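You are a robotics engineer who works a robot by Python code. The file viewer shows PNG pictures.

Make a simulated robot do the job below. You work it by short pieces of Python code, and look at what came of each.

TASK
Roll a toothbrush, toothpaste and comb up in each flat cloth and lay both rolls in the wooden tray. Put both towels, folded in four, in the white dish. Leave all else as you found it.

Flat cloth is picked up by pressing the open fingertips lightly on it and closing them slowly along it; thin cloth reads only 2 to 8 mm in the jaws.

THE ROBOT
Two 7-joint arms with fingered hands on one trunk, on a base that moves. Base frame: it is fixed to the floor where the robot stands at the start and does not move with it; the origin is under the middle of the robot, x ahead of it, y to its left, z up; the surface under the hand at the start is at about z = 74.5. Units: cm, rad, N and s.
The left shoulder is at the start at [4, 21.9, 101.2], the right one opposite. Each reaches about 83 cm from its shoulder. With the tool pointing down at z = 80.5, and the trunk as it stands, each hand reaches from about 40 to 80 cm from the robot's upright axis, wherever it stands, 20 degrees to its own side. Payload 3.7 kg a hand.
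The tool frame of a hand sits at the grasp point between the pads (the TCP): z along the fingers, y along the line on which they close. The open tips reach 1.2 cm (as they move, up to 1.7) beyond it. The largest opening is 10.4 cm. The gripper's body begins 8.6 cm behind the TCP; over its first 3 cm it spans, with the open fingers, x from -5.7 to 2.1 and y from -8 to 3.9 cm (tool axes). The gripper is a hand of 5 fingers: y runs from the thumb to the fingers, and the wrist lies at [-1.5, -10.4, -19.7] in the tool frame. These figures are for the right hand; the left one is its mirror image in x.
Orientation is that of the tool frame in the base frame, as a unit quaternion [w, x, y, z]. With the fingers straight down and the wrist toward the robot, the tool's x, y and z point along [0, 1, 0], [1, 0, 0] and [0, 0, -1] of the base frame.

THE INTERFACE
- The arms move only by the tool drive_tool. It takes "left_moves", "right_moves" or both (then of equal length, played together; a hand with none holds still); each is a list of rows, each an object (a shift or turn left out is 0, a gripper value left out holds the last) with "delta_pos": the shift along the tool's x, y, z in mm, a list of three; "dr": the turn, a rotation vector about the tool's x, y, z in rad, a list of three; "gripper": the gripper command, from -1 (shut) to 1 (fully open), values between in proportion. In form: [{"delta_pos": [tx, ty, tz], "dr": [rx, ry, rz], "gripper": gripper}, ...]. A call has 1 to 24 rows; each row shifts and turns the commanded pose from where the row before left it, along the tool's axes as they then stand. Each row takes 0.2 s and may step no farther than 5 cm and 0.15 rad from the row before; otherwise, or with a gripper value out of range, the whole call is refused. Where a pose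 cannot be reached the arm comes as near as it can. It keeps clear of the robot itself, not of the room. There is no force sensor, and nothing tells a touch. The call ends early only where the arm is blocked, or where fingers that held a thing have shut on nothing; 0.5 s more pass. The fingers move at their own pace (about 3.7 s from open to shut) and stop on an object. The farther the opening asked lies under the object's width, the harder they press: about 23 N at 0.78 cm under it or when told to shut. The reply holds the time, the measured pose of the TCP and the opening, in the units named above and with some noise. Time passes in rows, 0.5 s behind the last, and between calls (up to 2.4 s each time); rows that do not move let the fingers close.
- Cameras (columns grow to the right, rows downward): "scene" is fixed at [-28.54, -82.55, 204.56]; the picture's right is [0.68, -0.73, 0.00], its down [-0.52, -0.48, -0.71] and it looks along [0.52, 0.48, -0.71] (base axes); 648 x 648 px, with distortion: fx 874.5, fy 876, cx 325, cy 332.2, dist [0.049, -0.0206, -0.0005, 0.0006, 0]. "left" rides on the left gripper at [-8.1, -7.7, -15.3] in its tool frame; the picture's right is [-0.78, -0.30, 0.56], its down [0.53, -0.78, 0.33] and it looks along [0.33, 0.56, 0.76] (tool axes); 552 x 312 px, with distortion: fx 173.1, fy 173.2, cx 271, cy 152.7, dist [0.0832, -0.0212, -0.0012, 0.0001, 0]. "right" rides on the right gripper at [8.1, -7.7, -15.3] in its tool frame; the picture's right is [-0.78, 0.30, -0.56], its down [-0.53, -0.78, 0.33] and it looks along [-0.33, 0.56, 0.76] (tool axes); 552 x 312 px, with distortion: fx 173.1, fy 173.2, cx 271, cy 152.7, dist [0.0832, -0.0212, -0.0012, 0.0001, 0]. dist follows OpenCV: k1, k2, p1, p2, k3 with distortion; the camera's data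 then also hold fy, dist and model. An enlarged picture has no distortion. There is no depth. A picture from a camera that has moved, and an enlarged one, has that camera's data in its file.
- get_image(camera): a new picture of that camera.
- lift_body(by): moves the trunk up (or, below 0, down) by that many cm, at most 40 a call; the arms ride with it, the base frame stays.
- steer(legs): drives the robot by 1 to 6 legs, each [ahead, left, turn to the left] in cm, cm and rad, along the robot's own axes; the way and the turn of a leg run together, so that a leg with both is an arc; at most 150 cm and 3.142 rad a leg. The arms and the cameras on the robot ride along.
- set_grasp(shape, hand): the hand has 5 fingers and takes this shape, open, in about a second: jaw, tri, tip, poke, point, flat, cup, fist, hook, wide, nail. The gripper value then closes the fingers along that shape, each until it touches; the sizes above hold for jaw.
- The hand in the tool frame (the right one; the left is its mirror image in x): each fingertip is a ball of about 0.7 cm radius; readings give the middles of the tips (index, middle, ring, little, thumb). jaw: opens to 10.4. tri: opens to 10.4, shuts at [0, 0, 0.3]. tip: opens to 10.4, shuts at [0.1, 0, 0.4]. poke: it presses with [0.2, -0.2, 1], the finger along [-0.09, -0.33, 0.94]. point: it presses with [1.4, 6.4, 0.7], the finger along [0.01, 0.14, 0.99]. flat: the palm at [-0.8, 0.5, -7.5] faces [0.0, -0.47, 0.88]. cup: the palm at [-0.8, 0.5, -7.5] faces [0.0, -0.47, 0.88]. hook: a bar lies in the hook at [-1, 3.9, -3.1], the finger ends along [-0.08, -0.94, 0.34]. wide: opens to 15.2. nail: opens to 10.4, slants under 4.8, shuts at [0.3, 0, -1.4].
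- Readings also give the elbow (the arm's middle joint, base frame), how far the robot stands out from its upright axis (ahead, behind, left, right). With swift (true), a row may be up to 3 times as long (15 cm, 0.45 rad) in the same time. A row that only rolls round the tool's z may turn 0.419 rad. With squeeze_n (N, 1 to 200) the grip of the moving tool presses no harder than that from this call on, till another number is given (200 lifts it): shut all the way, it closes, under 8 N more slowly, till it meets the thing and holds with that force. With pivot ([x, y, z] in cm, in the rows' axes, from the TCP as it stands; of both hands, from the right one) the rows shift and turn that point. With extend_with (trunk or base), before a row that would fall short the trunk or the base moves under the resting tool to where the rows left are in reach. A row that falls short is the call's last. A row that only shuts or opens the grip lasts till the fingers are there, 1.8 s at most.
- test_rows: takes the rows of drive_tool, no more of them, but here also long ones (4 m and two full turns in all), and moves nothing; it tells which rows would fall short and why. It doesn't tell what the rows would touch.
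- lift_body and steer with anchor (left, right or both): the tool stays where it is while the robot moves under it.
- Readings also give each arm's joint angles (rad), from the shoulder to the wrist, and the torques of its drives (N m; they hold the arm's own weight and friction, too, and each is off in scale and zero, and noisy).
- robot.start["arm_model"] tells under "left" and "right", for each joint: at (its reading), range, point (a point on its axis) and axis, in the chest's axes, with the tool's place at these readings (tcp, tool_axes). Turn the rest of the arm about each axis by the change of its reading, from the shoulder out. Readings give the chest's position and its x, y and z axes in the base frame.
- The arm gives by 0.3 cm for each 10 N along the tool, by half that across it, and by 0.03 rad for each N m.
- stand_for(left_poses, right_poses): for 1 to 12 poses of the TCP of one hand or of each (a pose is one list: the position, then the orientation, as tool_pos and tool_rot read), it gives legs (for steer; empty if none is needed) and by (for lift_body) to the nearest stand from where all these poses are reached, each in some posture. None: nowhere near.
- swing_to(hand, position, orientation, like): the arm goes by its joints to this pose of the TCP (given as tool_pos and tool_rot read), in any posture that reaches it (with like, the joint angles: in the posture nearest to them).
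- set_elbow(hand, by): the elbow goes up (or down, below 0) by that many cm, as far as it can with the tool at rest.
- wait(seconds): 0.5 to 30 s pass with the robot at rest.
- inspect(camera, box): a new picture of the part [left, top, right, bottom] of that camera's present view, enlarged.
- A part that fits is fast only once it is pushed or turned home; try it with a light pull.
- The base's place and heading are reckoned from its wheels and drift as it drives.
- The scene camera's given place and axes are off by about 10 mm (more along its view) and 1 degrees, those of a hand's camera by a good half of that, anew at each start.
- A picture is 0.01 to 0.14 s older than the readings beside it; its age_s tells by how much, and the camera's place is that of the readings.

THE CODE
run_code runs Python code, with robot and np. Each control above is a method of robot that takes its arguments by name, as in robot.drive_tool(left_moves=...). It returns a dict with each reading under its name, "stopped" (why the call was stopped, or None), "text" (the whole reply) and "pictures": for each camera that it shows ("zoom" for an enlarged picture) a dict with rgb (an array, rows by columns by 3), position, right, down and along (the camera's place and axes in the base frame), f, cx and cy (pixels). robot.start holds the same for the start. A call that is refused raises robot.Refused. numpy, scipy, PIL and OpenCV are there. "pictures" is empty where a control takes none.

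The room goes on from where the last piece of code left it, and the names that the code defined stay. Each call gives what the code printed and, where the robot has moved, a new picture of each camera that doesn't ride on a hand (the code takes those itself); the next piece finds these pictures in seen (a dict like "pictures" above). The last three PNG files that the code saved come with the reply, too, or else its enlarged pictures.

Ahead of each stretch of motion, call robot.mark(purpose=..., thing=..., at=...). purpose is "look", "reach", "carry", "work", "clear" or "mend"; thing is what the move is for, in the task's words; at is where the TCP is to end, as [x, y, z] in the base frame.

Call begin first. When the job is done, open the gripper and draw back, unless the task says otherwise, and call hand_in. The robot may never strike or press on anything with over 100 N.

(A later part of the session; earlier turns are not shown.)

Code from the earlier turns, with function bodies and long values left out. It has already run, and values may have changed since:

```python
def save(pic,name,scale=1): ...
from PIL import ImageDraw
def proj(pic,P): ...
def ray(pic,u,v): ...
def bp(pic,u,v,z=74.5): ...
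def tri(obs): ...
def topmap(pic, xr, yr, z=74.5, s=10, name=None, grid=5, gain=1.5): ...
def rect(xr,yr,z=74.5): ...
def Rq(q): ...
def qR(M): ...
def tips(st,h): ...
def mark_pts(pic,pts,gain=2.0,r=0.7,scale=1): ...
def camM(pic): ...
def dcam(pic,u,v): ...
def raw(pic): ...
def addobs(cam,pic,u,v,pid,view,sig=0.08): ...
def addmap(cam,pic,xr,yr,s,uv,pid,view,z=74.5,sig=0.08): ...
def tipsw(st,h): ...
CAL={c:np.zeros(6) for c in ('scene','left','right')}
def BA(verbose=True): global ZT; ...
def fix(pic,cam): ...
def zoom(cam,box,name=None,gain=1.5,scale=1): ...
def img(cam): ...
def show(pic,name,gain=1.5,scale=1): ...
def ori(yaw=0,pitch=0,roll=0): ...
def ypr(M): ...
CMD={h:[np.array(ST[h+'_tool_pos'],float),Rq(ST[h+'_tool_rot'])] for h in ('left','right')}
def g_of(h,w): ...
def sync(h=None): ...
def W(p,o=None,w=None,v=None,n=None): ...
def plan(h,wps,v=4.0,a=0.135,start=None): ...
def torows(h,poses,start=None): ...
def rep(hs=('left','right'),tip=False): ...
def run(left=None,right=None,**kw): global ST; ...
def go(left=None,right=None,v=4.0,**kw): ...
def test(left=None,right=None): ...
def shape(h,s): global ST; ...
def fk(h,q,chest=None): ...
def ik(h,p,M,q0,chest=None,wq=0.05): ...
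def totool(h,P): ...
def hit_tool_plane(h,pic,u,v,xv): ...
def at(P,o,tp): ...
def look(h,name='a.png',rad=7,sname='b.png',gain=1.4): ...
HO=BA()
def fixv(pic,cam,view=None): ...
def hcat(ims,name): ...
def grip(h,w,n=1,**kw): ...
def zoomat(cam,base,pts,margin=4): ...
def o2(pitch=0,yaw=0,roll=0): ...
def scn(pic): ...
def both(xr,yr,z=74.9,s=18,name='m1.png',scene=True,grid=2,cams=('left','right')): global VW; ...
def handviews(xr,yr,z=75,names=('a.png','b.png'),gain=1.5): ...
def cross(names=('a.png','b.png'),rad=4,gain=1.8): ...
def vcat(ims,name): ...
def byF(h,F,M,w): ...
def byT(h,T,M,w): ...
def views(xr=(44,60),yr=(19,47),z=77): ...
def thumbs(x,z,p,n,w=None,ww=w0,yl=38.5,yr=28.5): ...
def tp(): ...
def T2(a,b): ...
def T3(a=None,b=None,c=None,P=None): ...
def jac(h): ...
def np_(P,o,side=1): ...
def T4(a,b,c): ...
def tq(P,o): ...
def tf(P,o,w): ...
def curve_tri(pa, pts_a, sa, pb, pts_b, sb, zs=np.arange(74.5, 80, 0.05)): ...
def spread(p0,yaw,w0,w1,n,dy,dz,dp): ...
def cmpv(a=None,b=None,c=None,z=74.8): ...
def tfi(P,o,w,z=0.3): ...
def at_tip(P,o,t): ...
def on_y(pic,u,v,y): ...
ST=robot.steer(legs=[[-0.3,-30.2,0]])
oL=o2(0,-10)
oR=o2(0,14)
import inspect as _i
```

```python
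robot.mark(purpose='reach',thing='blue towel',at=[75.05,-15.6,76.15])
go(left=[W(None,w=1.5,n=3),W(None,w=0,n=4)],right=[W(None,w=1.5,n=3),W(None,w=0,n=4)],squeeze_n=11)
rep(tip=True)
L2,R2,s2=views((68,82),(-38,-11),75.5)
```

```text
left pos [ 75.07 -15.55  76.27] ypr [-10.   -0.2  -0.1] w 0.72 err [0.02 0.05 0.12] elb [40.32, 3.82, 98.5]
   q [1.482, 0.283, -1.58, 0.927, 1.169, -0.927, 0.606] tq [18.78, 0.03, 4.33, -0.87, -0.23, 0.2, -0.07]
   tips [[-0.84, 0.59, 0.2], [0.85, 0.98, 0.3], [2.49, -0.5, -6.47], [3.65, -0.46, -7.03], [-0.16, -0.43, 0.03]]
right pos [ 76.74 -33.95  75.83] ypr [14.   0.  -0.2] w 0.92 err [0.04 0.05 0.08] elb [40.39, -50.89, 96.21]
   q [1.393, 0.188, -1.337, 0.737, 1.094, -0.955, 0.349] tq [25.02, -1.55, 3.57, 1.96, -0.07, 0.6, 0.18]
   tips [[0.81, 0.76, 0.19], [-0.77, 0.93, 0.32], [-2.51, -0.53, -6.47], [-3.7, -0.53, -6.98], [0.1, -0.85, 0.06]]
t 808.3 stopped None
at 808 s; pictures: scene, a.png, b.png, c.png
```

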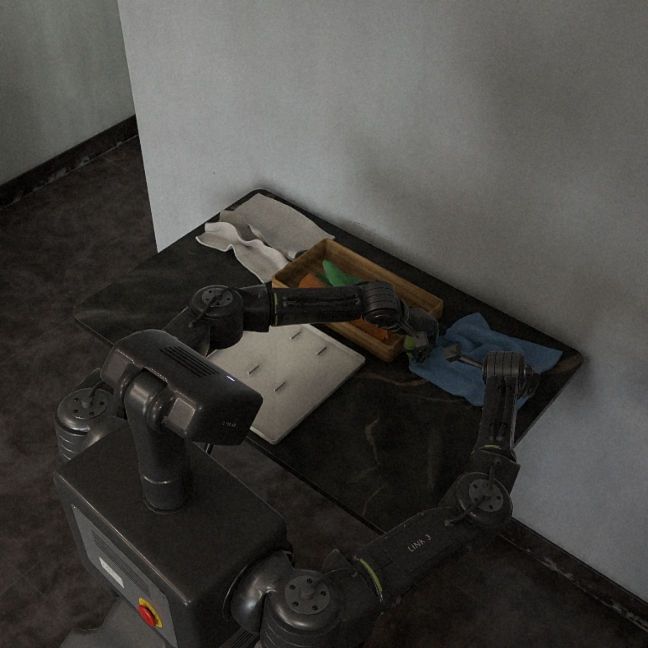

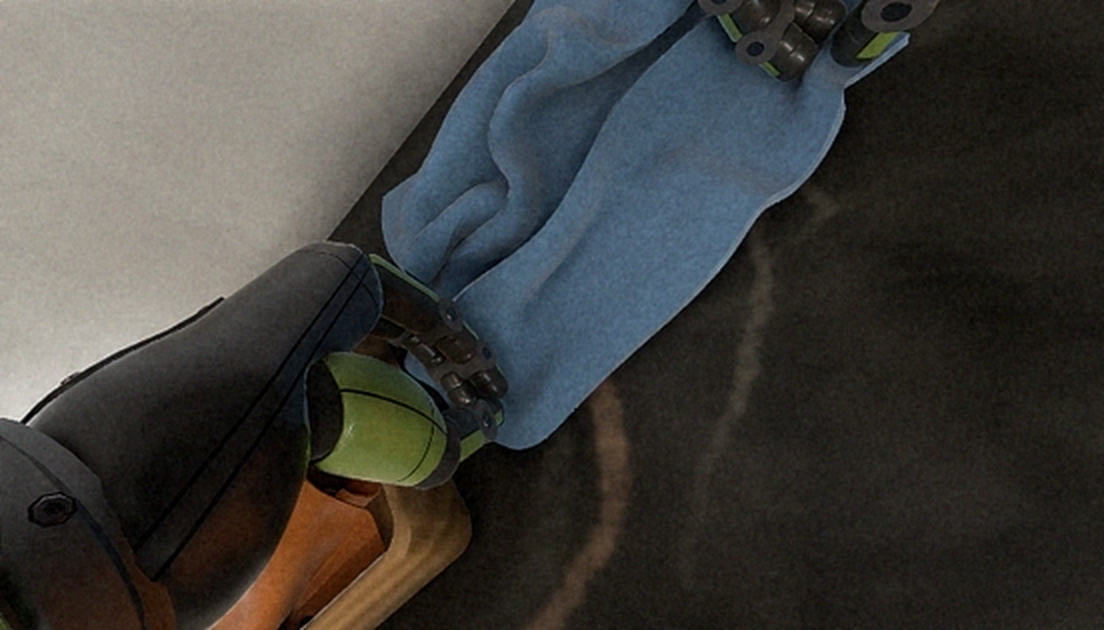

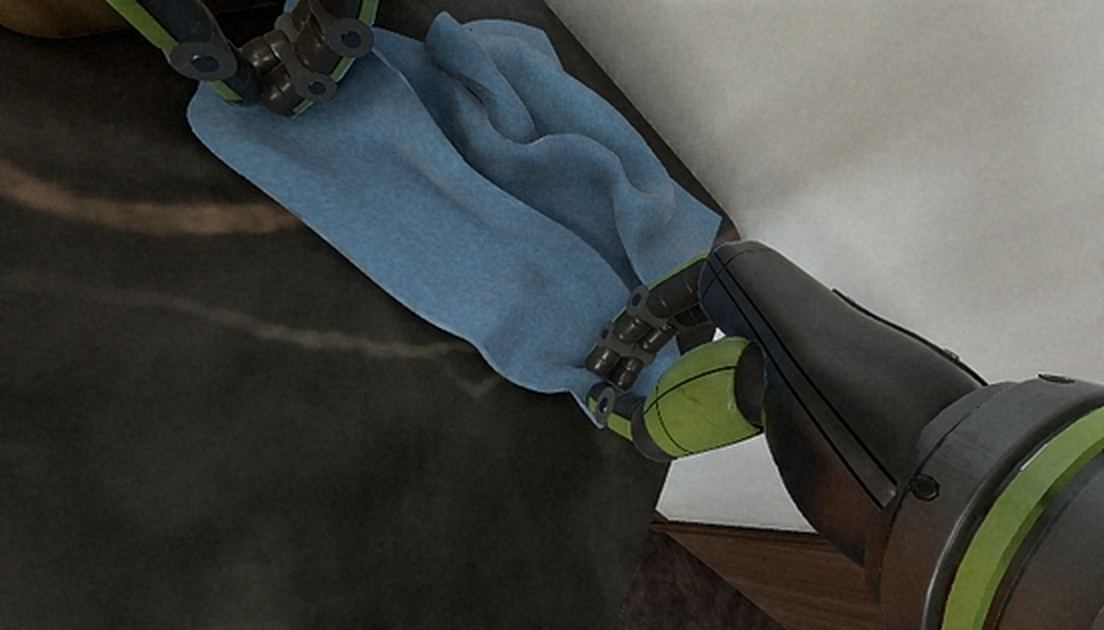

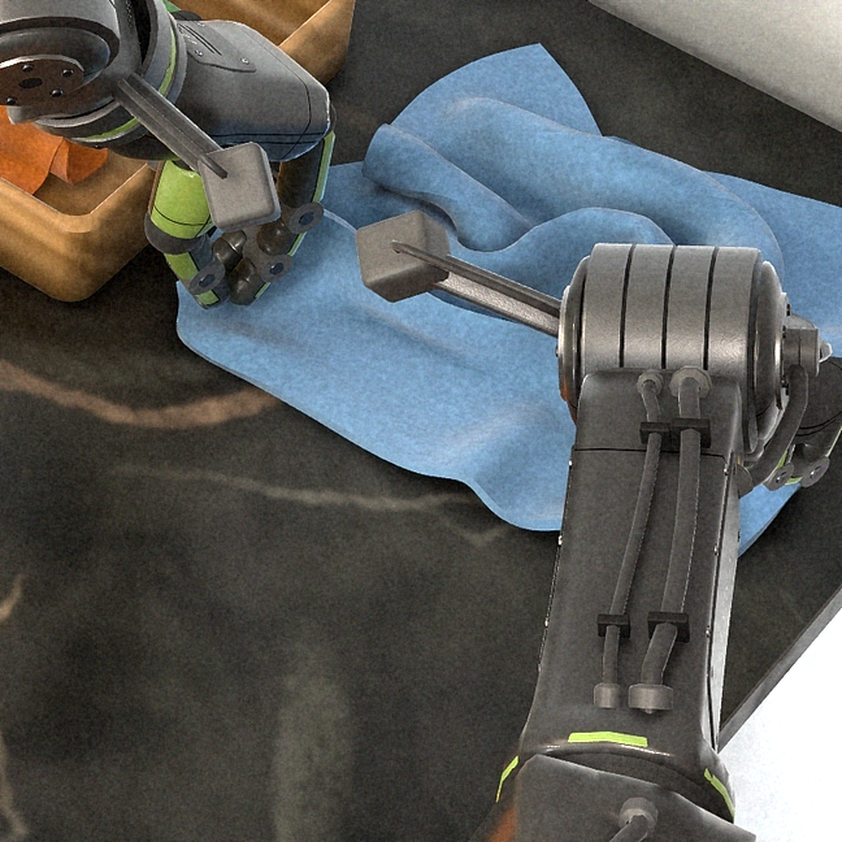

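```python
def pz(cam,P,r=4,name=None,gain=1.8,scale=1.5):
    base=img(cam)
    if cam=='scene': base=scn(base)
    pts=[np.array(P)+np.array([a,b,c])*r for a in(-1,1) for b in(-1,1) for c in (-0.5,0.5)]
    z=zoomat(cam,base,pts,margin=1)
    if cam=='scene': z=scn(z)
    return z,show(z,name,gain,scale)
ims=[pz('left',[75,-15.6,76])[1],pz('right',[75,-15.6,76])[1]]
hcat(ims,'a.png')
ims=[pz('right',[76.7,-34,76])[1],pz('left',[76.7,-34,76])[1]]
hcat(ims,'b.png')
pz('scene',[75,-15.6,76],r=4,name='c.png')
```

```text
at 808 s; pictures: a.png, b.png, c.png
```

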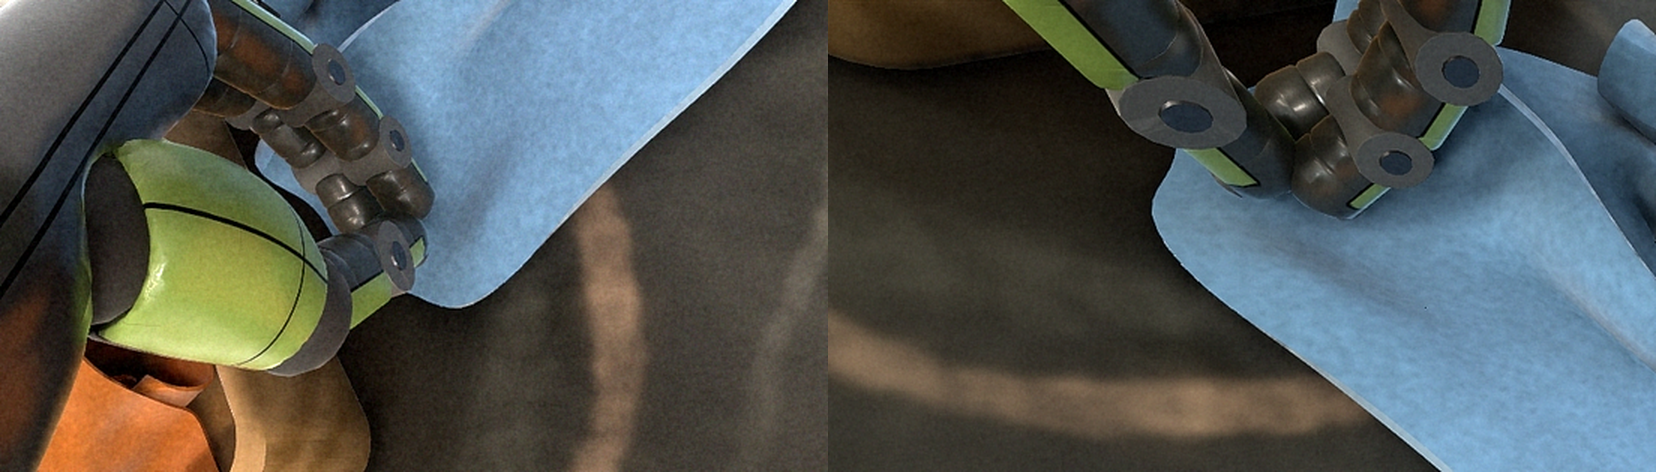

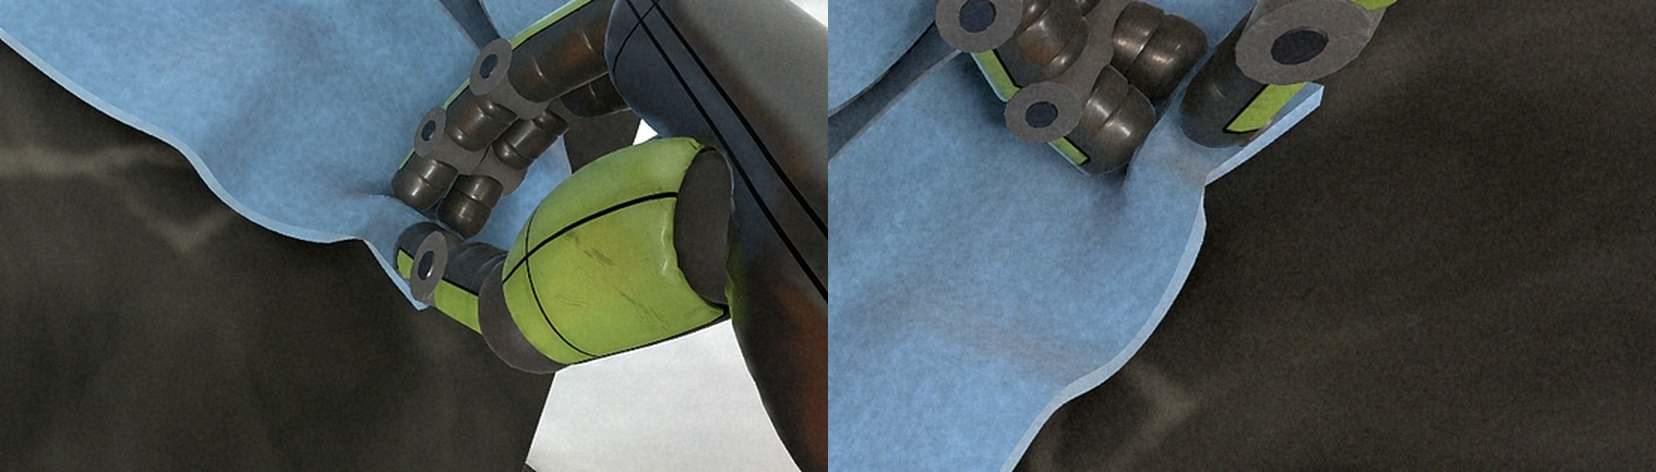

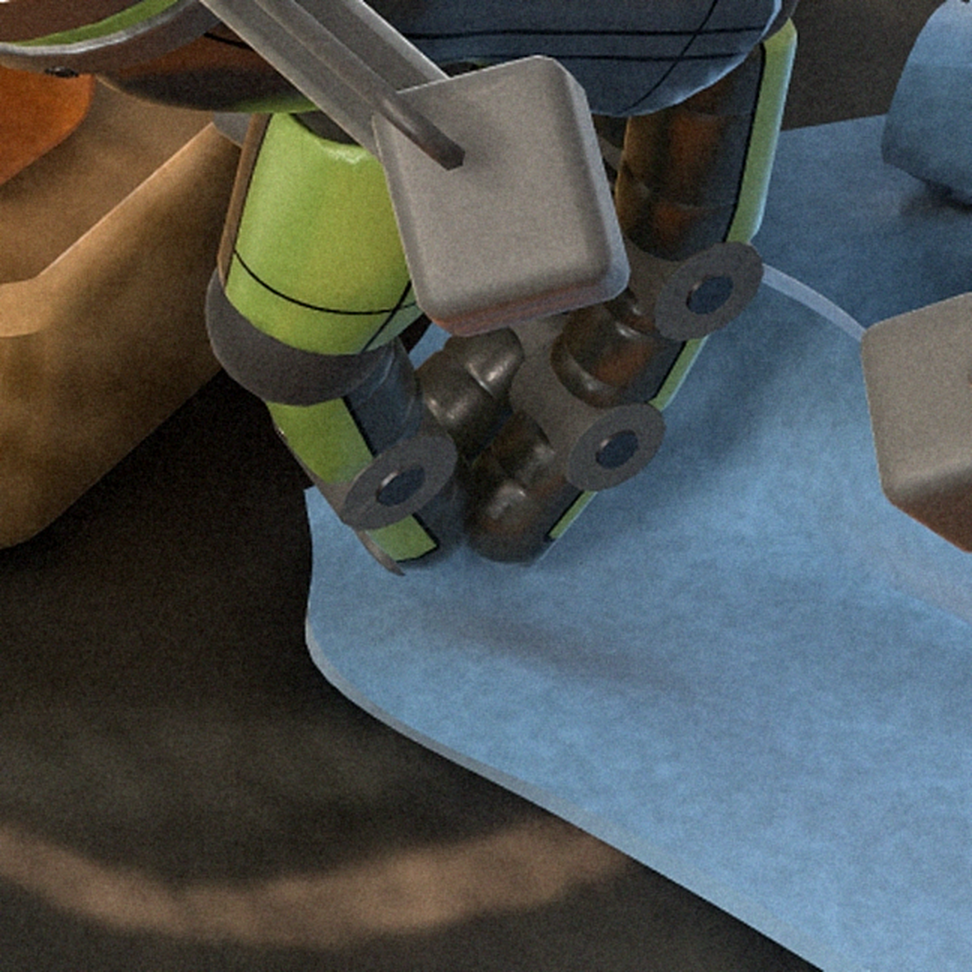

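```python
robot.mark(purpose='carry',thing='blue towel',at=[74.3,-15.3,79.2])
go(left=[W([74.3,-15.3,79.2],n=4)],right=[W([76,-34.3,78.8],n=4)])
rep(tip=True)
L2,R2,s2=views((68,82),(-38,-11),77)
```

```text
left pos [ 74.32 -15.25  79.17] ypr [-10.   -0.1  -0.1] w 0.43 err [ 0.02  0.05 -0.03] elb [39.99, 5.11, 99.91]
   q [1.524, 0.323, -1.559, 1.009, 1.173, -0.99, 0.627] tq [21.06, -0.35, 5.85, -0.95, -0.33, 0.48, -0.07]
   tips [[-0.83, 0.57, 0.33], [0.88, 0.81, 0.36], [2.54, -0.52, -6.55], [3.65, -0.46, -7.03], [-0.07, -0.41, 0.15]]
right pos [ 75.98 -34.21  78.83] ypr [14.   0.  -0.2] w 0.8 err [-0.02  0.09  0.03] elb [40.28, -52.51, 97.38]
   q [1.428, 0.237, -1.323, 0.841, 1.089, -1.028, 0.391] tq [27.13, -1.27, 4.76, 1.65, -0.16, 0.89, 0.13]
   tips [[0.81, 0.76, 0.19], [-0.86, 0.92, 0.37], [-2.49, -0.42, -6.61], [-3.7, -0.53, -6.98], [0.1, -0.85, 0.06]]
t 809.6 stopped None
at 810 s; pictures: scene, a.png, b.png, c.png
```

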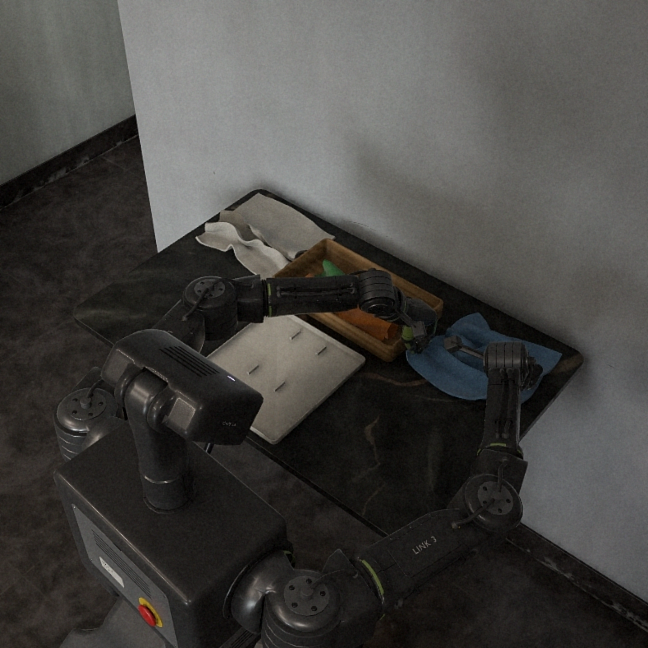

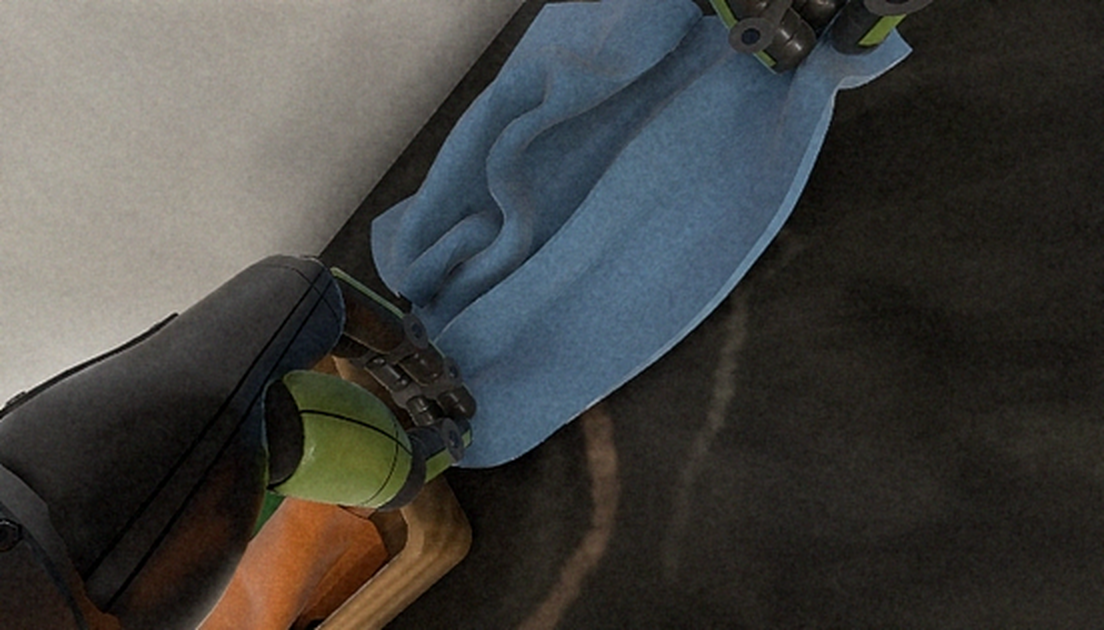

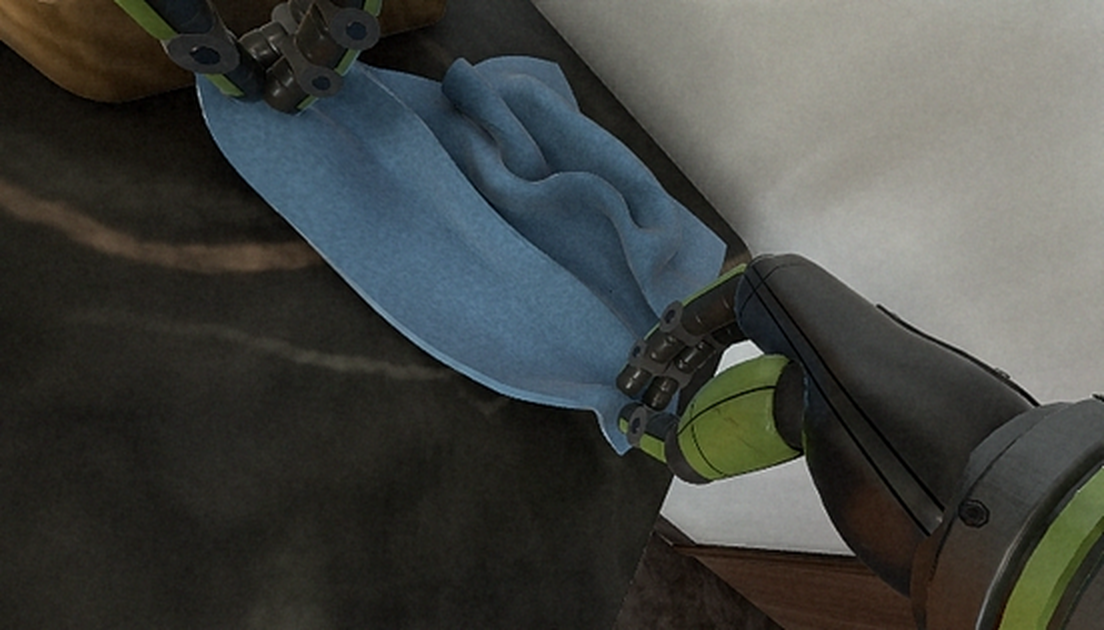

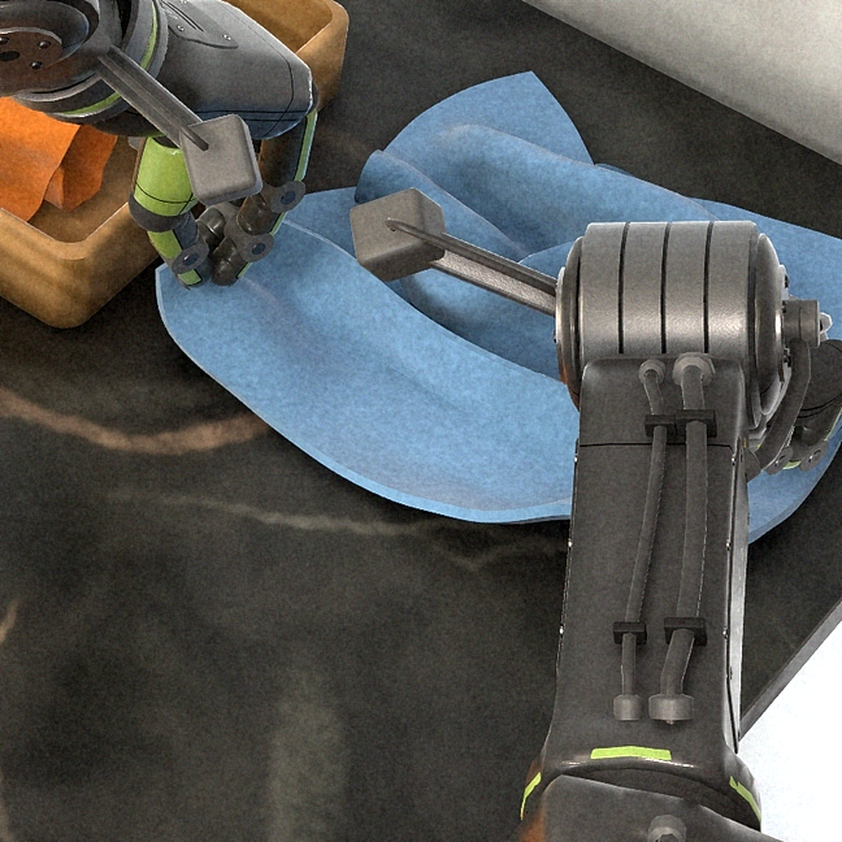

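```python
print(T3(a=(912,55),b=(622,453)), T3(a=(838,92),b=(597,410)))
print(T3(b=(197,85),c=(158,268)))
```

```text
(array([ 73.01, -34.23,  79.82]), array([0.09, 0.09])) (array([ 73.23, -32.02,  80.62]), array([0.07, 0.07]))
(array([ 73.29, -13.4 ,  77.63]), array([0.19, 0.19]))
at 810 s; pictures: none, as the robot has not moved
```

```python
pa=[(912,55),(838,92),(830,130),(790,210),(730,285),(670,340),(600,400),(510,460),(462,466)]
pb=[(197,85),(207,125),(240,175),(300,240),(380,315),(450,370),(530,400),(595,410),(620,452)]
pc=[(158,268),(163,325),(200,372),(265,425),(340,482),(410,511),(480,522),(570,518)]
c1=curve_tri(R2,pb,2,s2,pc,1.3,zs=np.arange(74,82,0.05)); print(c1)
c2=curve_tri(R2,pb,2,L2,pa,2,zs=np.arange(74,82,0.05)); print(c2)
for c in (c1[:6],c2): print(np.linalg.norm(np.diff(c[:,:3],axis=0),axis=1).sum())
```

```text
[[ 73.2  -13.5   77.5    0.01]
 [ 72.83 -14.07  76.3    0.08]
 [ 72.69 -15.47  75.1    0.03]
 [ 72.64 -18.41  74.3    0.03]
 [ 72.65 -22.83  74.     3.64]
 [ 72.67 -26.83  74.75   0.19]
 [ 73.56 -30.38  76.4    0.14]
 [ 74.38 -32.6   78.55  20.18]
 [ 72.46 -33.6   81.05  22.41]]
[[ 72.44 -14.95  79.2    0.11]
 [ 71.71 -16.24  79.15   0.07]
 [ 71.08 -18.31  79.55   0.  ]
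 [ 70.62 -21.14  80.15   0.  ]
 [ 69.94 -24.75  81.95   2.91]
 [ 71.78 -26.95  77.25   2.9 ]
 [ 72.07 -29.87  79.8    0.03]
 [ 73.14 -31.9   80.8    1.44]
 [ 73.45 -34.46  79.1    0.04]]
14.77551886436412
25.688814664224815
at 810 s; pictures: none, as the robot has not moved
```

```python
Lw=[W([72,-14.8,92],o2(0,-8)),W([66,-14.7,108],o2(0,-7))]
Rw=[W([72.3,-35.6,91.6],o2(0,11)),W([66,-35.7,107.6],o2(0,10))]
test(Lw+[W([58,-14.7,118],o2(0,-7)),W([46,-14.7,115],o2(0,-7))],Rw+[W([58,-35.7,117.6],o2(0,10)),W([46,-35.7,114.6],o2(0,10))])
robot.mark(purpose='carry',thing='blue towel',at=[66,-14.7,108])
for w in Lw+Rw: w['n']=7
go(left=Lw,right=Rw)
rep()
l=img('left');r=img('right');hcat([show(l,None,1.5,1.5),show(r,None,1.5,1.5)],'a.png')
s2=scn(zoomat('scene',scn(img('scene')),[[x,y,z] for x in (55,90) for y in (-42,-8) for z in (75,110)])); show(s2,'c.png',2,1.3)
```

```text
every row is in reach
left fingertips at the last pose, as now bent (base frame): [[46.3, -15.5, 114.7], [46.9, -13.9, 114.7], [45.8, -12.1, 121.6], [45.9, -11.0, 122.0], [45.5, -14.7, 114.9]]
right fingertips at the last pose, as now bent (base frame): [[46.6, -34.8, 114.2], [47.0, -36.5, 114.2], [46.0, -38.3, 121.1], [46.1, -39.5, 121.5], [45.1, -35.8, 114.4]]
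left pos [ 65.98 -14.65 107.95] ypr [-7.  -0.  -0.2] w 0.28 err [-0.02  0.05 -0.05] elb [36.7, 6.22, 114.31]
   q [2.009, 0.358, -1.398, 1.103, 1.408, -1.522, 0.632] tq [17.98, 0.59, 5.39, -2.28, -0.56, 0.59, -0.1]
right pos [ 65.84 -35.77 107.67] ypr [10.1 -0.   0.2] w 0.8 err [-0.16 -0.07  0.07] elb [37.79, -56.31, 111.61]
   q [1.901, 0.356, -1.196, 1.122, 1.278, -1.602, 0.555] tq [23.95, -0.41, 5.01, 0.56, -0.4, 0.76, 0.19]
t 813.6 stopped None
at 815 s; pictures: scene, a.png, c.png
```

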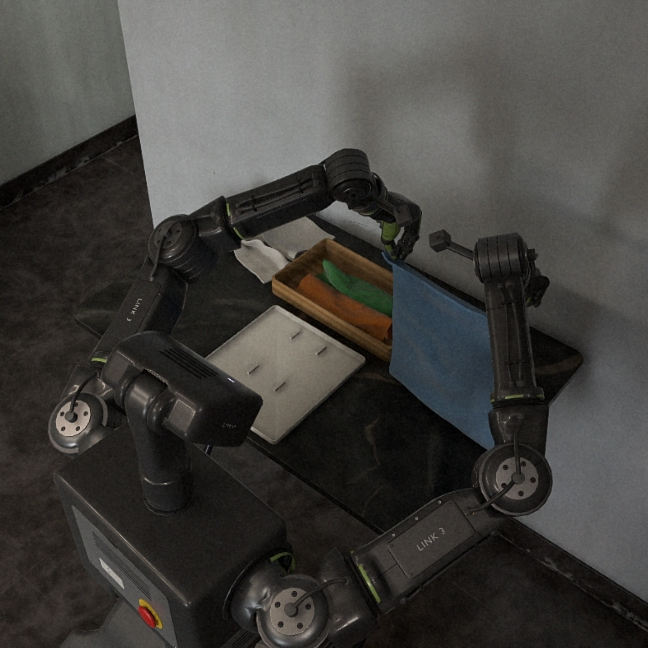

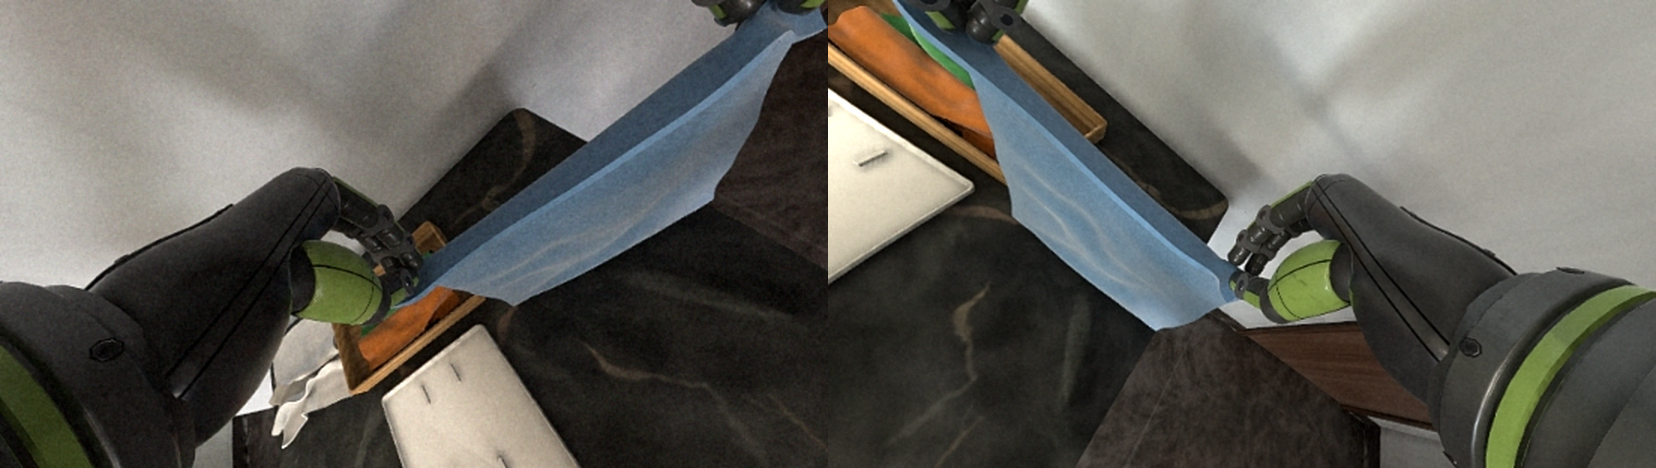

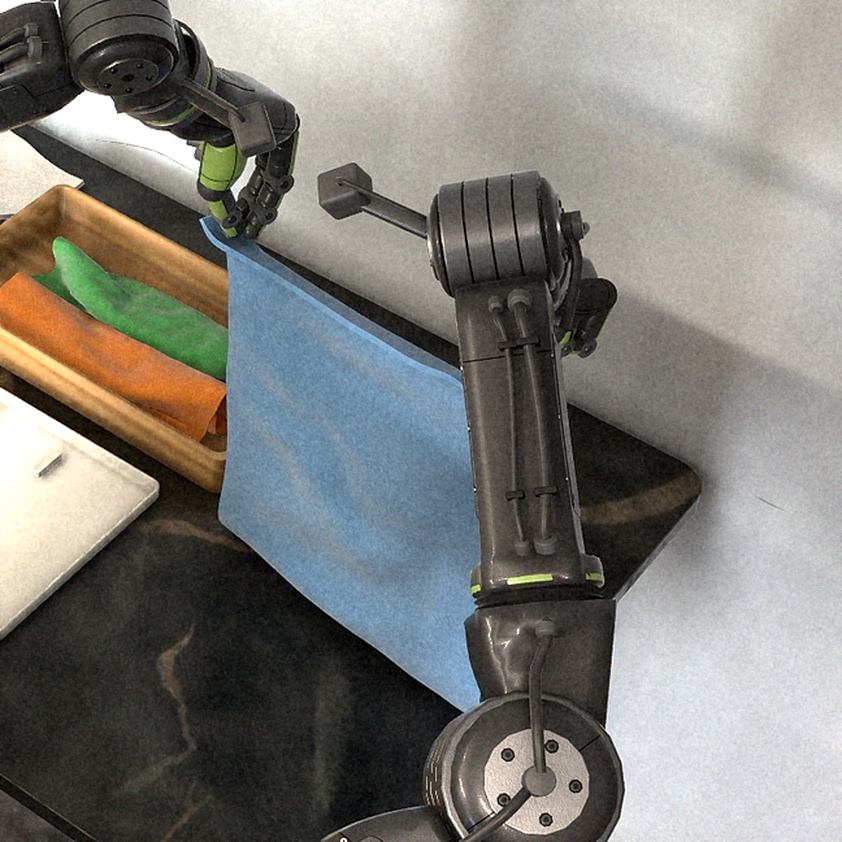

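```python
l=img('left');r=img('right'); s2=scn(zoomat('scene',scn(img('scene')),[[x,y,z] for x in (55,90) for y in (-42,-8) for z in (75,110)]))
hcat([show(l,None,1.5,1.5),show(r,None,1.5,1.5)],'a.png'); show(s2,'c.png',2,1.3)
print(tri([(l,514/1.5,305/1.5),(s2,220/1.3,520/1.3)]))
print(tri([(r,185/1.5,216/1.5),(s2,220/1.3,520/1.3)]))
print(tri([(r,185/1.5,216/1.5),(l,514/1.5,305/1.5)]))
print(tri([(r,329/1.5,331/1.5),(l,714/1.5,201/1.5)]))
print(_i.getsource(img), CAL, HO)
```

```text
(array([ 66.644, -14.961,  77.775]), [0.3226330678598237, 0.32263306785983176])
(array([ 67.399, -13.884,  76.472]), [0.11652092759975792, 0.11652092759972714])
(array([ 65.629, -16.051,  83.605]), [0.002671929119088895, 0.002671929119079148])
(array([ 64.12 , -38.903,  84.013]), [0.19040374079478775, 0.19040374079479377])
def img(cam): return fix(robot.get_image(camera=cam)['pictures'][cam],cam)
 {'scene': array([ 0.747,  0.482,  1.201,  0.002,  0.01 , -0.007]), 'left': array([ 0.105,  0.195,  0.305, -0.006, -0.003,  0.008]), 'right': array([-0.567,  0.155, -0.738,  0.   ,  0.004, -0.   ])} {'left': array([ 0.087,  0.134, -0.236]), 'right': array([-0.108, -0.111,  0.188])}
at 815 s; pictures: a.png, c.png
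```

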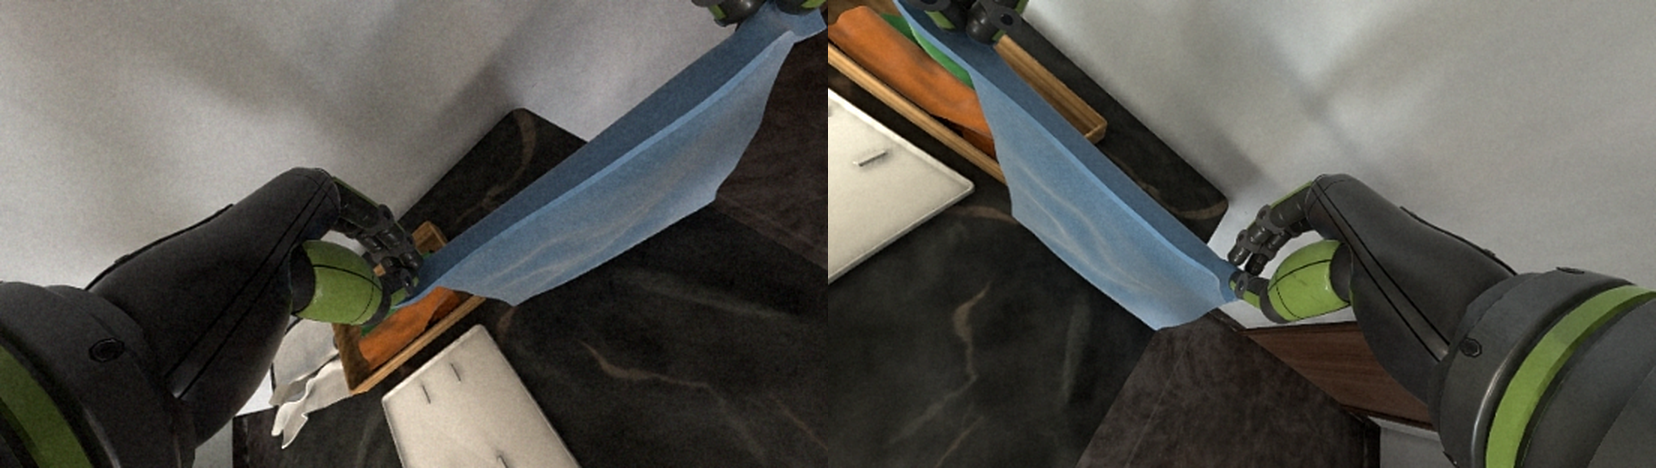

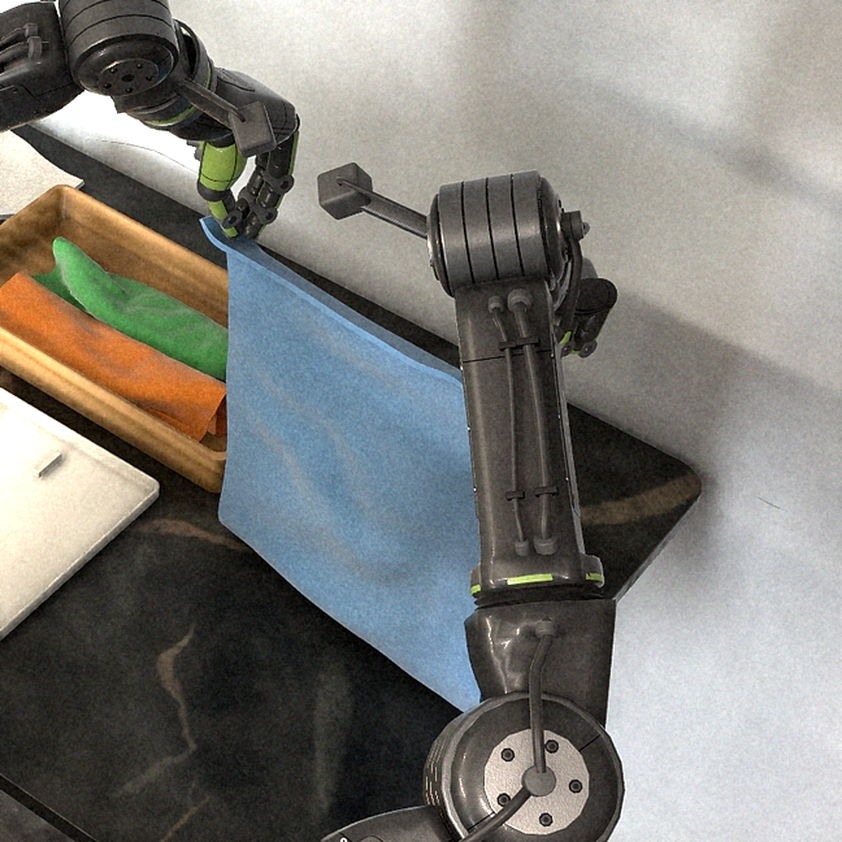

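```python
def markpts(pic,pts,scale,gain=1.5,col=(255,0,0)):
    im=show(pic,None,gain,scale); d=ImageDraw.Draw(im)
    for u,v in proj(pic,np.array(pts,float)):
        d.ellipse([u*scale-3,v*scale-3,u*scale+3,v*scale+3],outline=col)
    return im
pts=list(tips(ST,'left'))+list(tips(ST,'right'))
lz=zoom('left',[240,60,520,260]); rz=zoom('right',[20,60,300,260])
markpts(lz,pts,2).save('a.png'); markpts(rz,pts,2).save('b.png'); markpts(s2,pts,1.3,2).save('c.png')
print(lz['rgb'].shape)
```

```text
(315, 552, 3)
at 815 s; pictures: a.png, b.png, c.png
```

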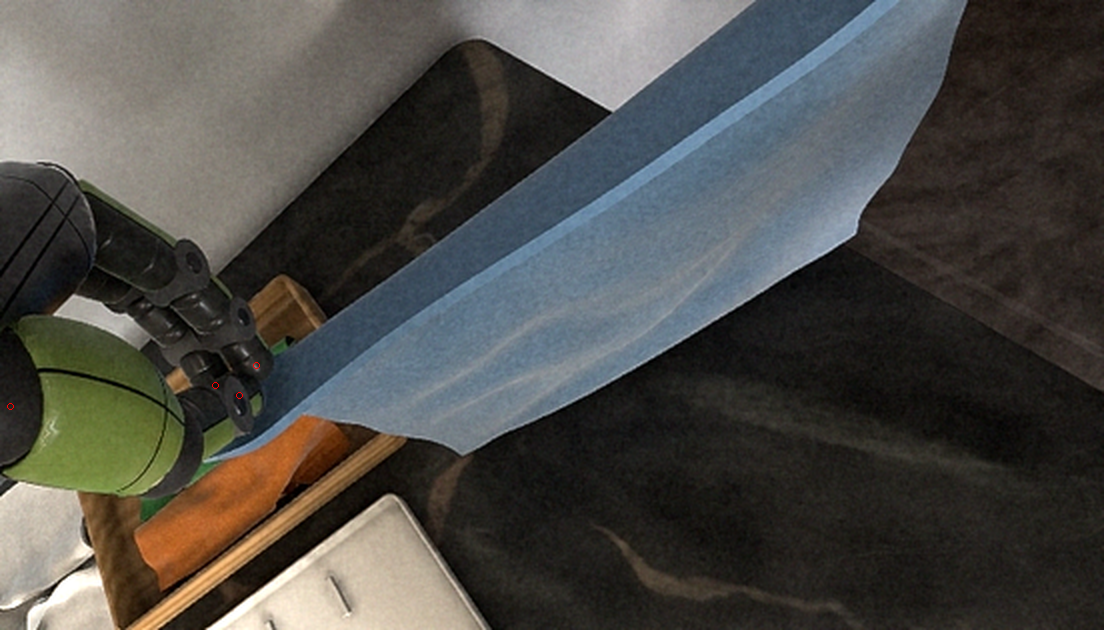

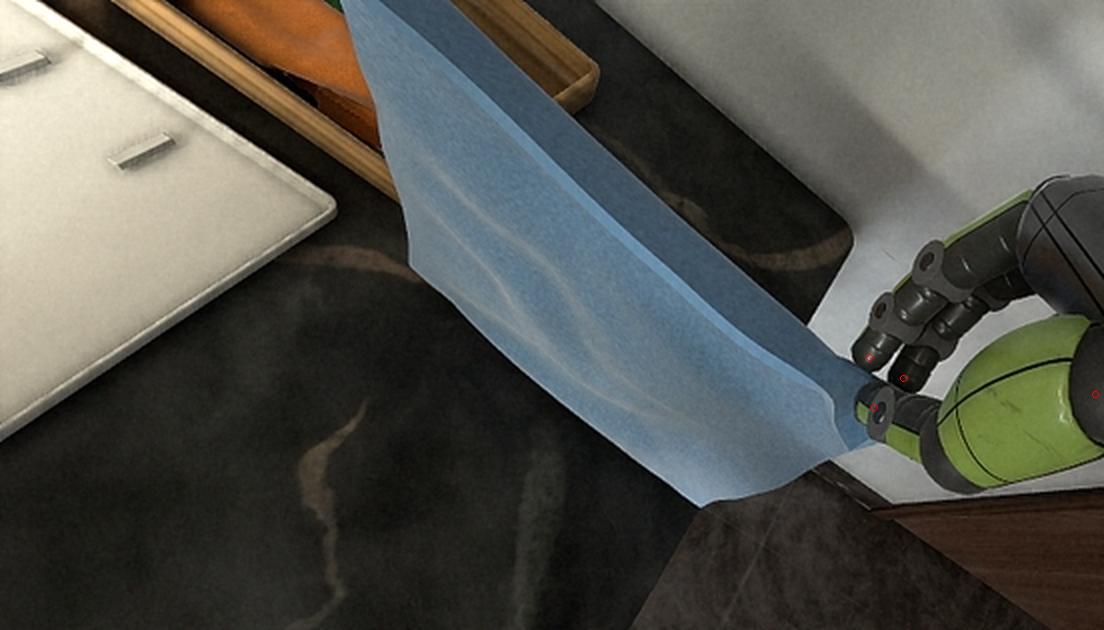

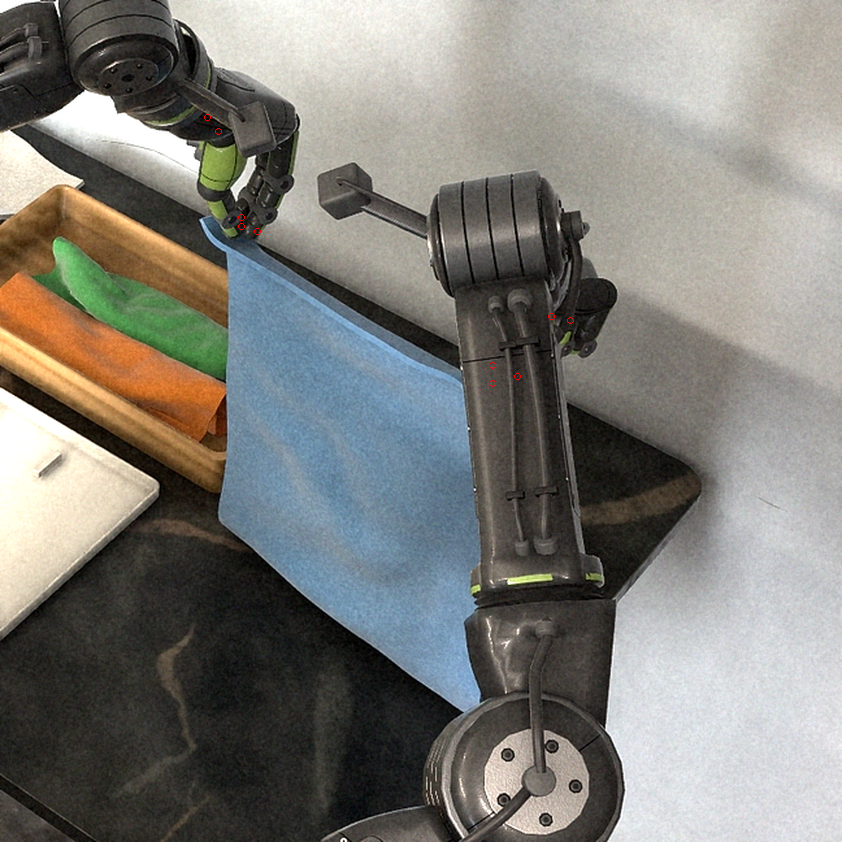

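```python
L2,R2=lz,rz
for nm,a,b,c in [('dish',(388,496),(335,209),(157,490)),('vein',(598,527),(366,400),(192,626)),('BL',(463,455),(410,265),(220,520)),('BR',(857,234),(700,507),None)]:
    print(nm,'LR',T3(a,b),'LS',T3(a,None,c) if c else None,'RS',T3(None,b,c) if c else None)
cmpv((598,527),(366,400),(192,626),74.75)
cmpv((388,496),(335,209),(157,490),76.1)
```

```text
dish LR (array([67.58, -7.84, 75.79]), array([0.06, 0.06])) LS (array([67.79, -7.42, 74.78]), array([0.14, 0.14])) RS (array([67.77, -7.32, 74.74]), array([0.05, 0.05]))
vein LR (array([ 58.92, -19.54,  80.18]), array([0.21, 0.21])) LS (array([ 58.69, -18.98,  75.21]), array([0.3, 0.3])) RS (array([ 59.53, -18.12,  73.76]), array([0.12, 0.12]))
BL LR (array([ 65.72, -15.81,  82.94]), array([0.06, 0.06])) LS (array([ 66.6 , -14.86,  77.75]), array([0.21, 0.21])) RS (array([ 67.39, -13.87,  76.47]), array([0.13, 0.13]))
BR LR (array([ 63.88, -38.48,  85.17]), array([0.11, 0.11])) LS None RS None
[('L', array([ 58.87, -19.21,  74.75])), ('R', array([ 59.51, -18.44,  74.75])), ('S', array([ 58.83, -18.5 ,  74.75]))]
[('L', array([67.57, -7.94, 76.1 ])), ('R', array([67.44, -7.97, 76.1 ])), ('S', array([66.75, -8.06, 76.1 ]))]
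at 815 s; pictures: none, as the robot has not moved
```

```python
print(bp(L2,857/2,234/2,78),bp(R2,350,507/2,78),bp(L2,463/2,455/2,78),bp(R2,205,265/2,78))
Lw=[W([57,-14.6,108],o2(0,-7),n=4),W([45.5,-14.4,107],o2(0,-7),n=6)]
Rw=[W([57,-35.6,107],o2(0,10),n=4),W([45.5,-35.5,105.6],o2(0,10),n=6)]
test(Lw+[W([62,-14.4,89],o2(0,-7)),W([47,-14.4,77.5],o2(0,-7))],Rw+[W([62,-35.5,88],o2(0,10)),W([47,-35.5,77],o2(0,10))])
```

```text
[ 64.968 -41.647  78.   ] [ 65.499 -40.365  78.   ] [ 66.669 -15.071  78.   ] [ 66.981 -14.233  78.   ]
every row is in reach
left fingertips at the last pose, as now bent (base frame): [[47.4, -15.4, 77.2], [47.8, -13.7, 77.2], [46.8, -11.9, 84.1], [46.9, -10.7, 84.5], [46.7, -14.5, 77.4]]
right fingertips at the last pose, as now bent (base frame): [[47.6, -34.6, 76.6], [48.0, -36.3, 76.6], [47.0, -38.1, 83.5], [47.1, -39.3, 83.9], [46.2, -35.6, 76.8]]
at 815 s; pictures: scene
```

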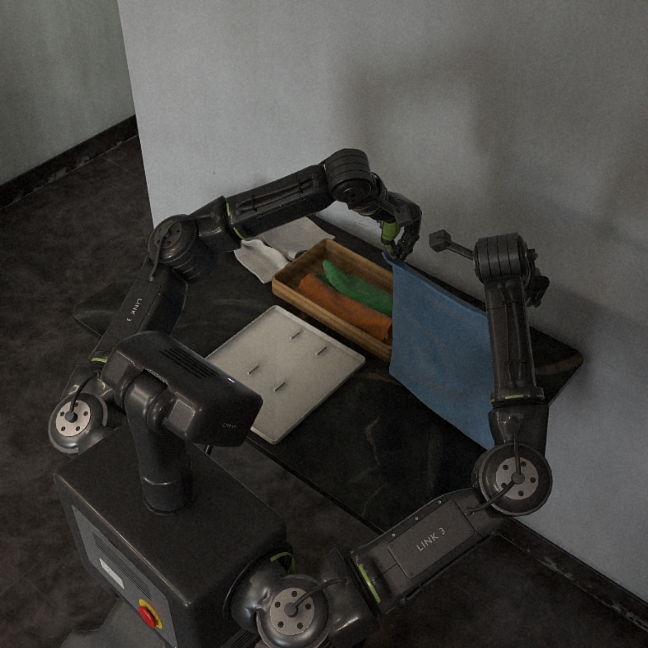

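```python
Lw=[W([57,-14.2,108.3],o2(0,-7),n=4),W([45.5,-13.8,107.3],o2(0,-7),n=7)]
Rw=[W([57,-35.3,107.0],o2(0,10),n=4),W([45.5,-35.0,105.6],o2(0,10),n=7)]
robot.mark(purpose='work',thing='blue towel',at=[45.5,-13.8,107.3])
go(left=Lw,right=Rw); rep()
def hang(xr,yr,zr):
    global L2,R2,s2
    pts=[[x,y,z] for x in xr for y in np.linspace(*yr,4) for z in zr]
    L2=zoomat('left',img('left'),pts); R2=zoomat('right',img('right'),pts); s2=scn(zoomat('scene',scn(img('scene')),pts))
    show(L2,'a.png',1.5,2); show(R2,'b.png',1.5,2); show(s2,'c.png',2,1.3)
hang((40,52),(-42,-9),(75,108))
```

```text
left pos [ 45.42 -13.79 107.28] ypr [-6.9  0.1  0.1] w 0.28 err [-0.08  0.01 -0.02] elb [30.69, 15.49, 115.5]
   q [2.143, 0.686, -1.302, 1.955, 1.625, -1.733, 1.173] tq [13.02, -1.9, 5.23, -3.67, -0.78, 0.19, -0.02]
right pos [ 45.41 -34.99 105.5 ] ypr [10.1  0.1  0.3] w 0.8 err [-0.09  0.01 -0.1 ] elb [32.29, -65.13, 113.52]
   q [2.039, 0.667, -1.229, 1.993, 1.574, -1.735, 1.168] tq [15.62, -3.06, 4.81, -2.16, -0.8, 0.44, 0.2]
t 818.6 stopped None
at 819 s; pictures: scene, a.png, b.png, c.png
```

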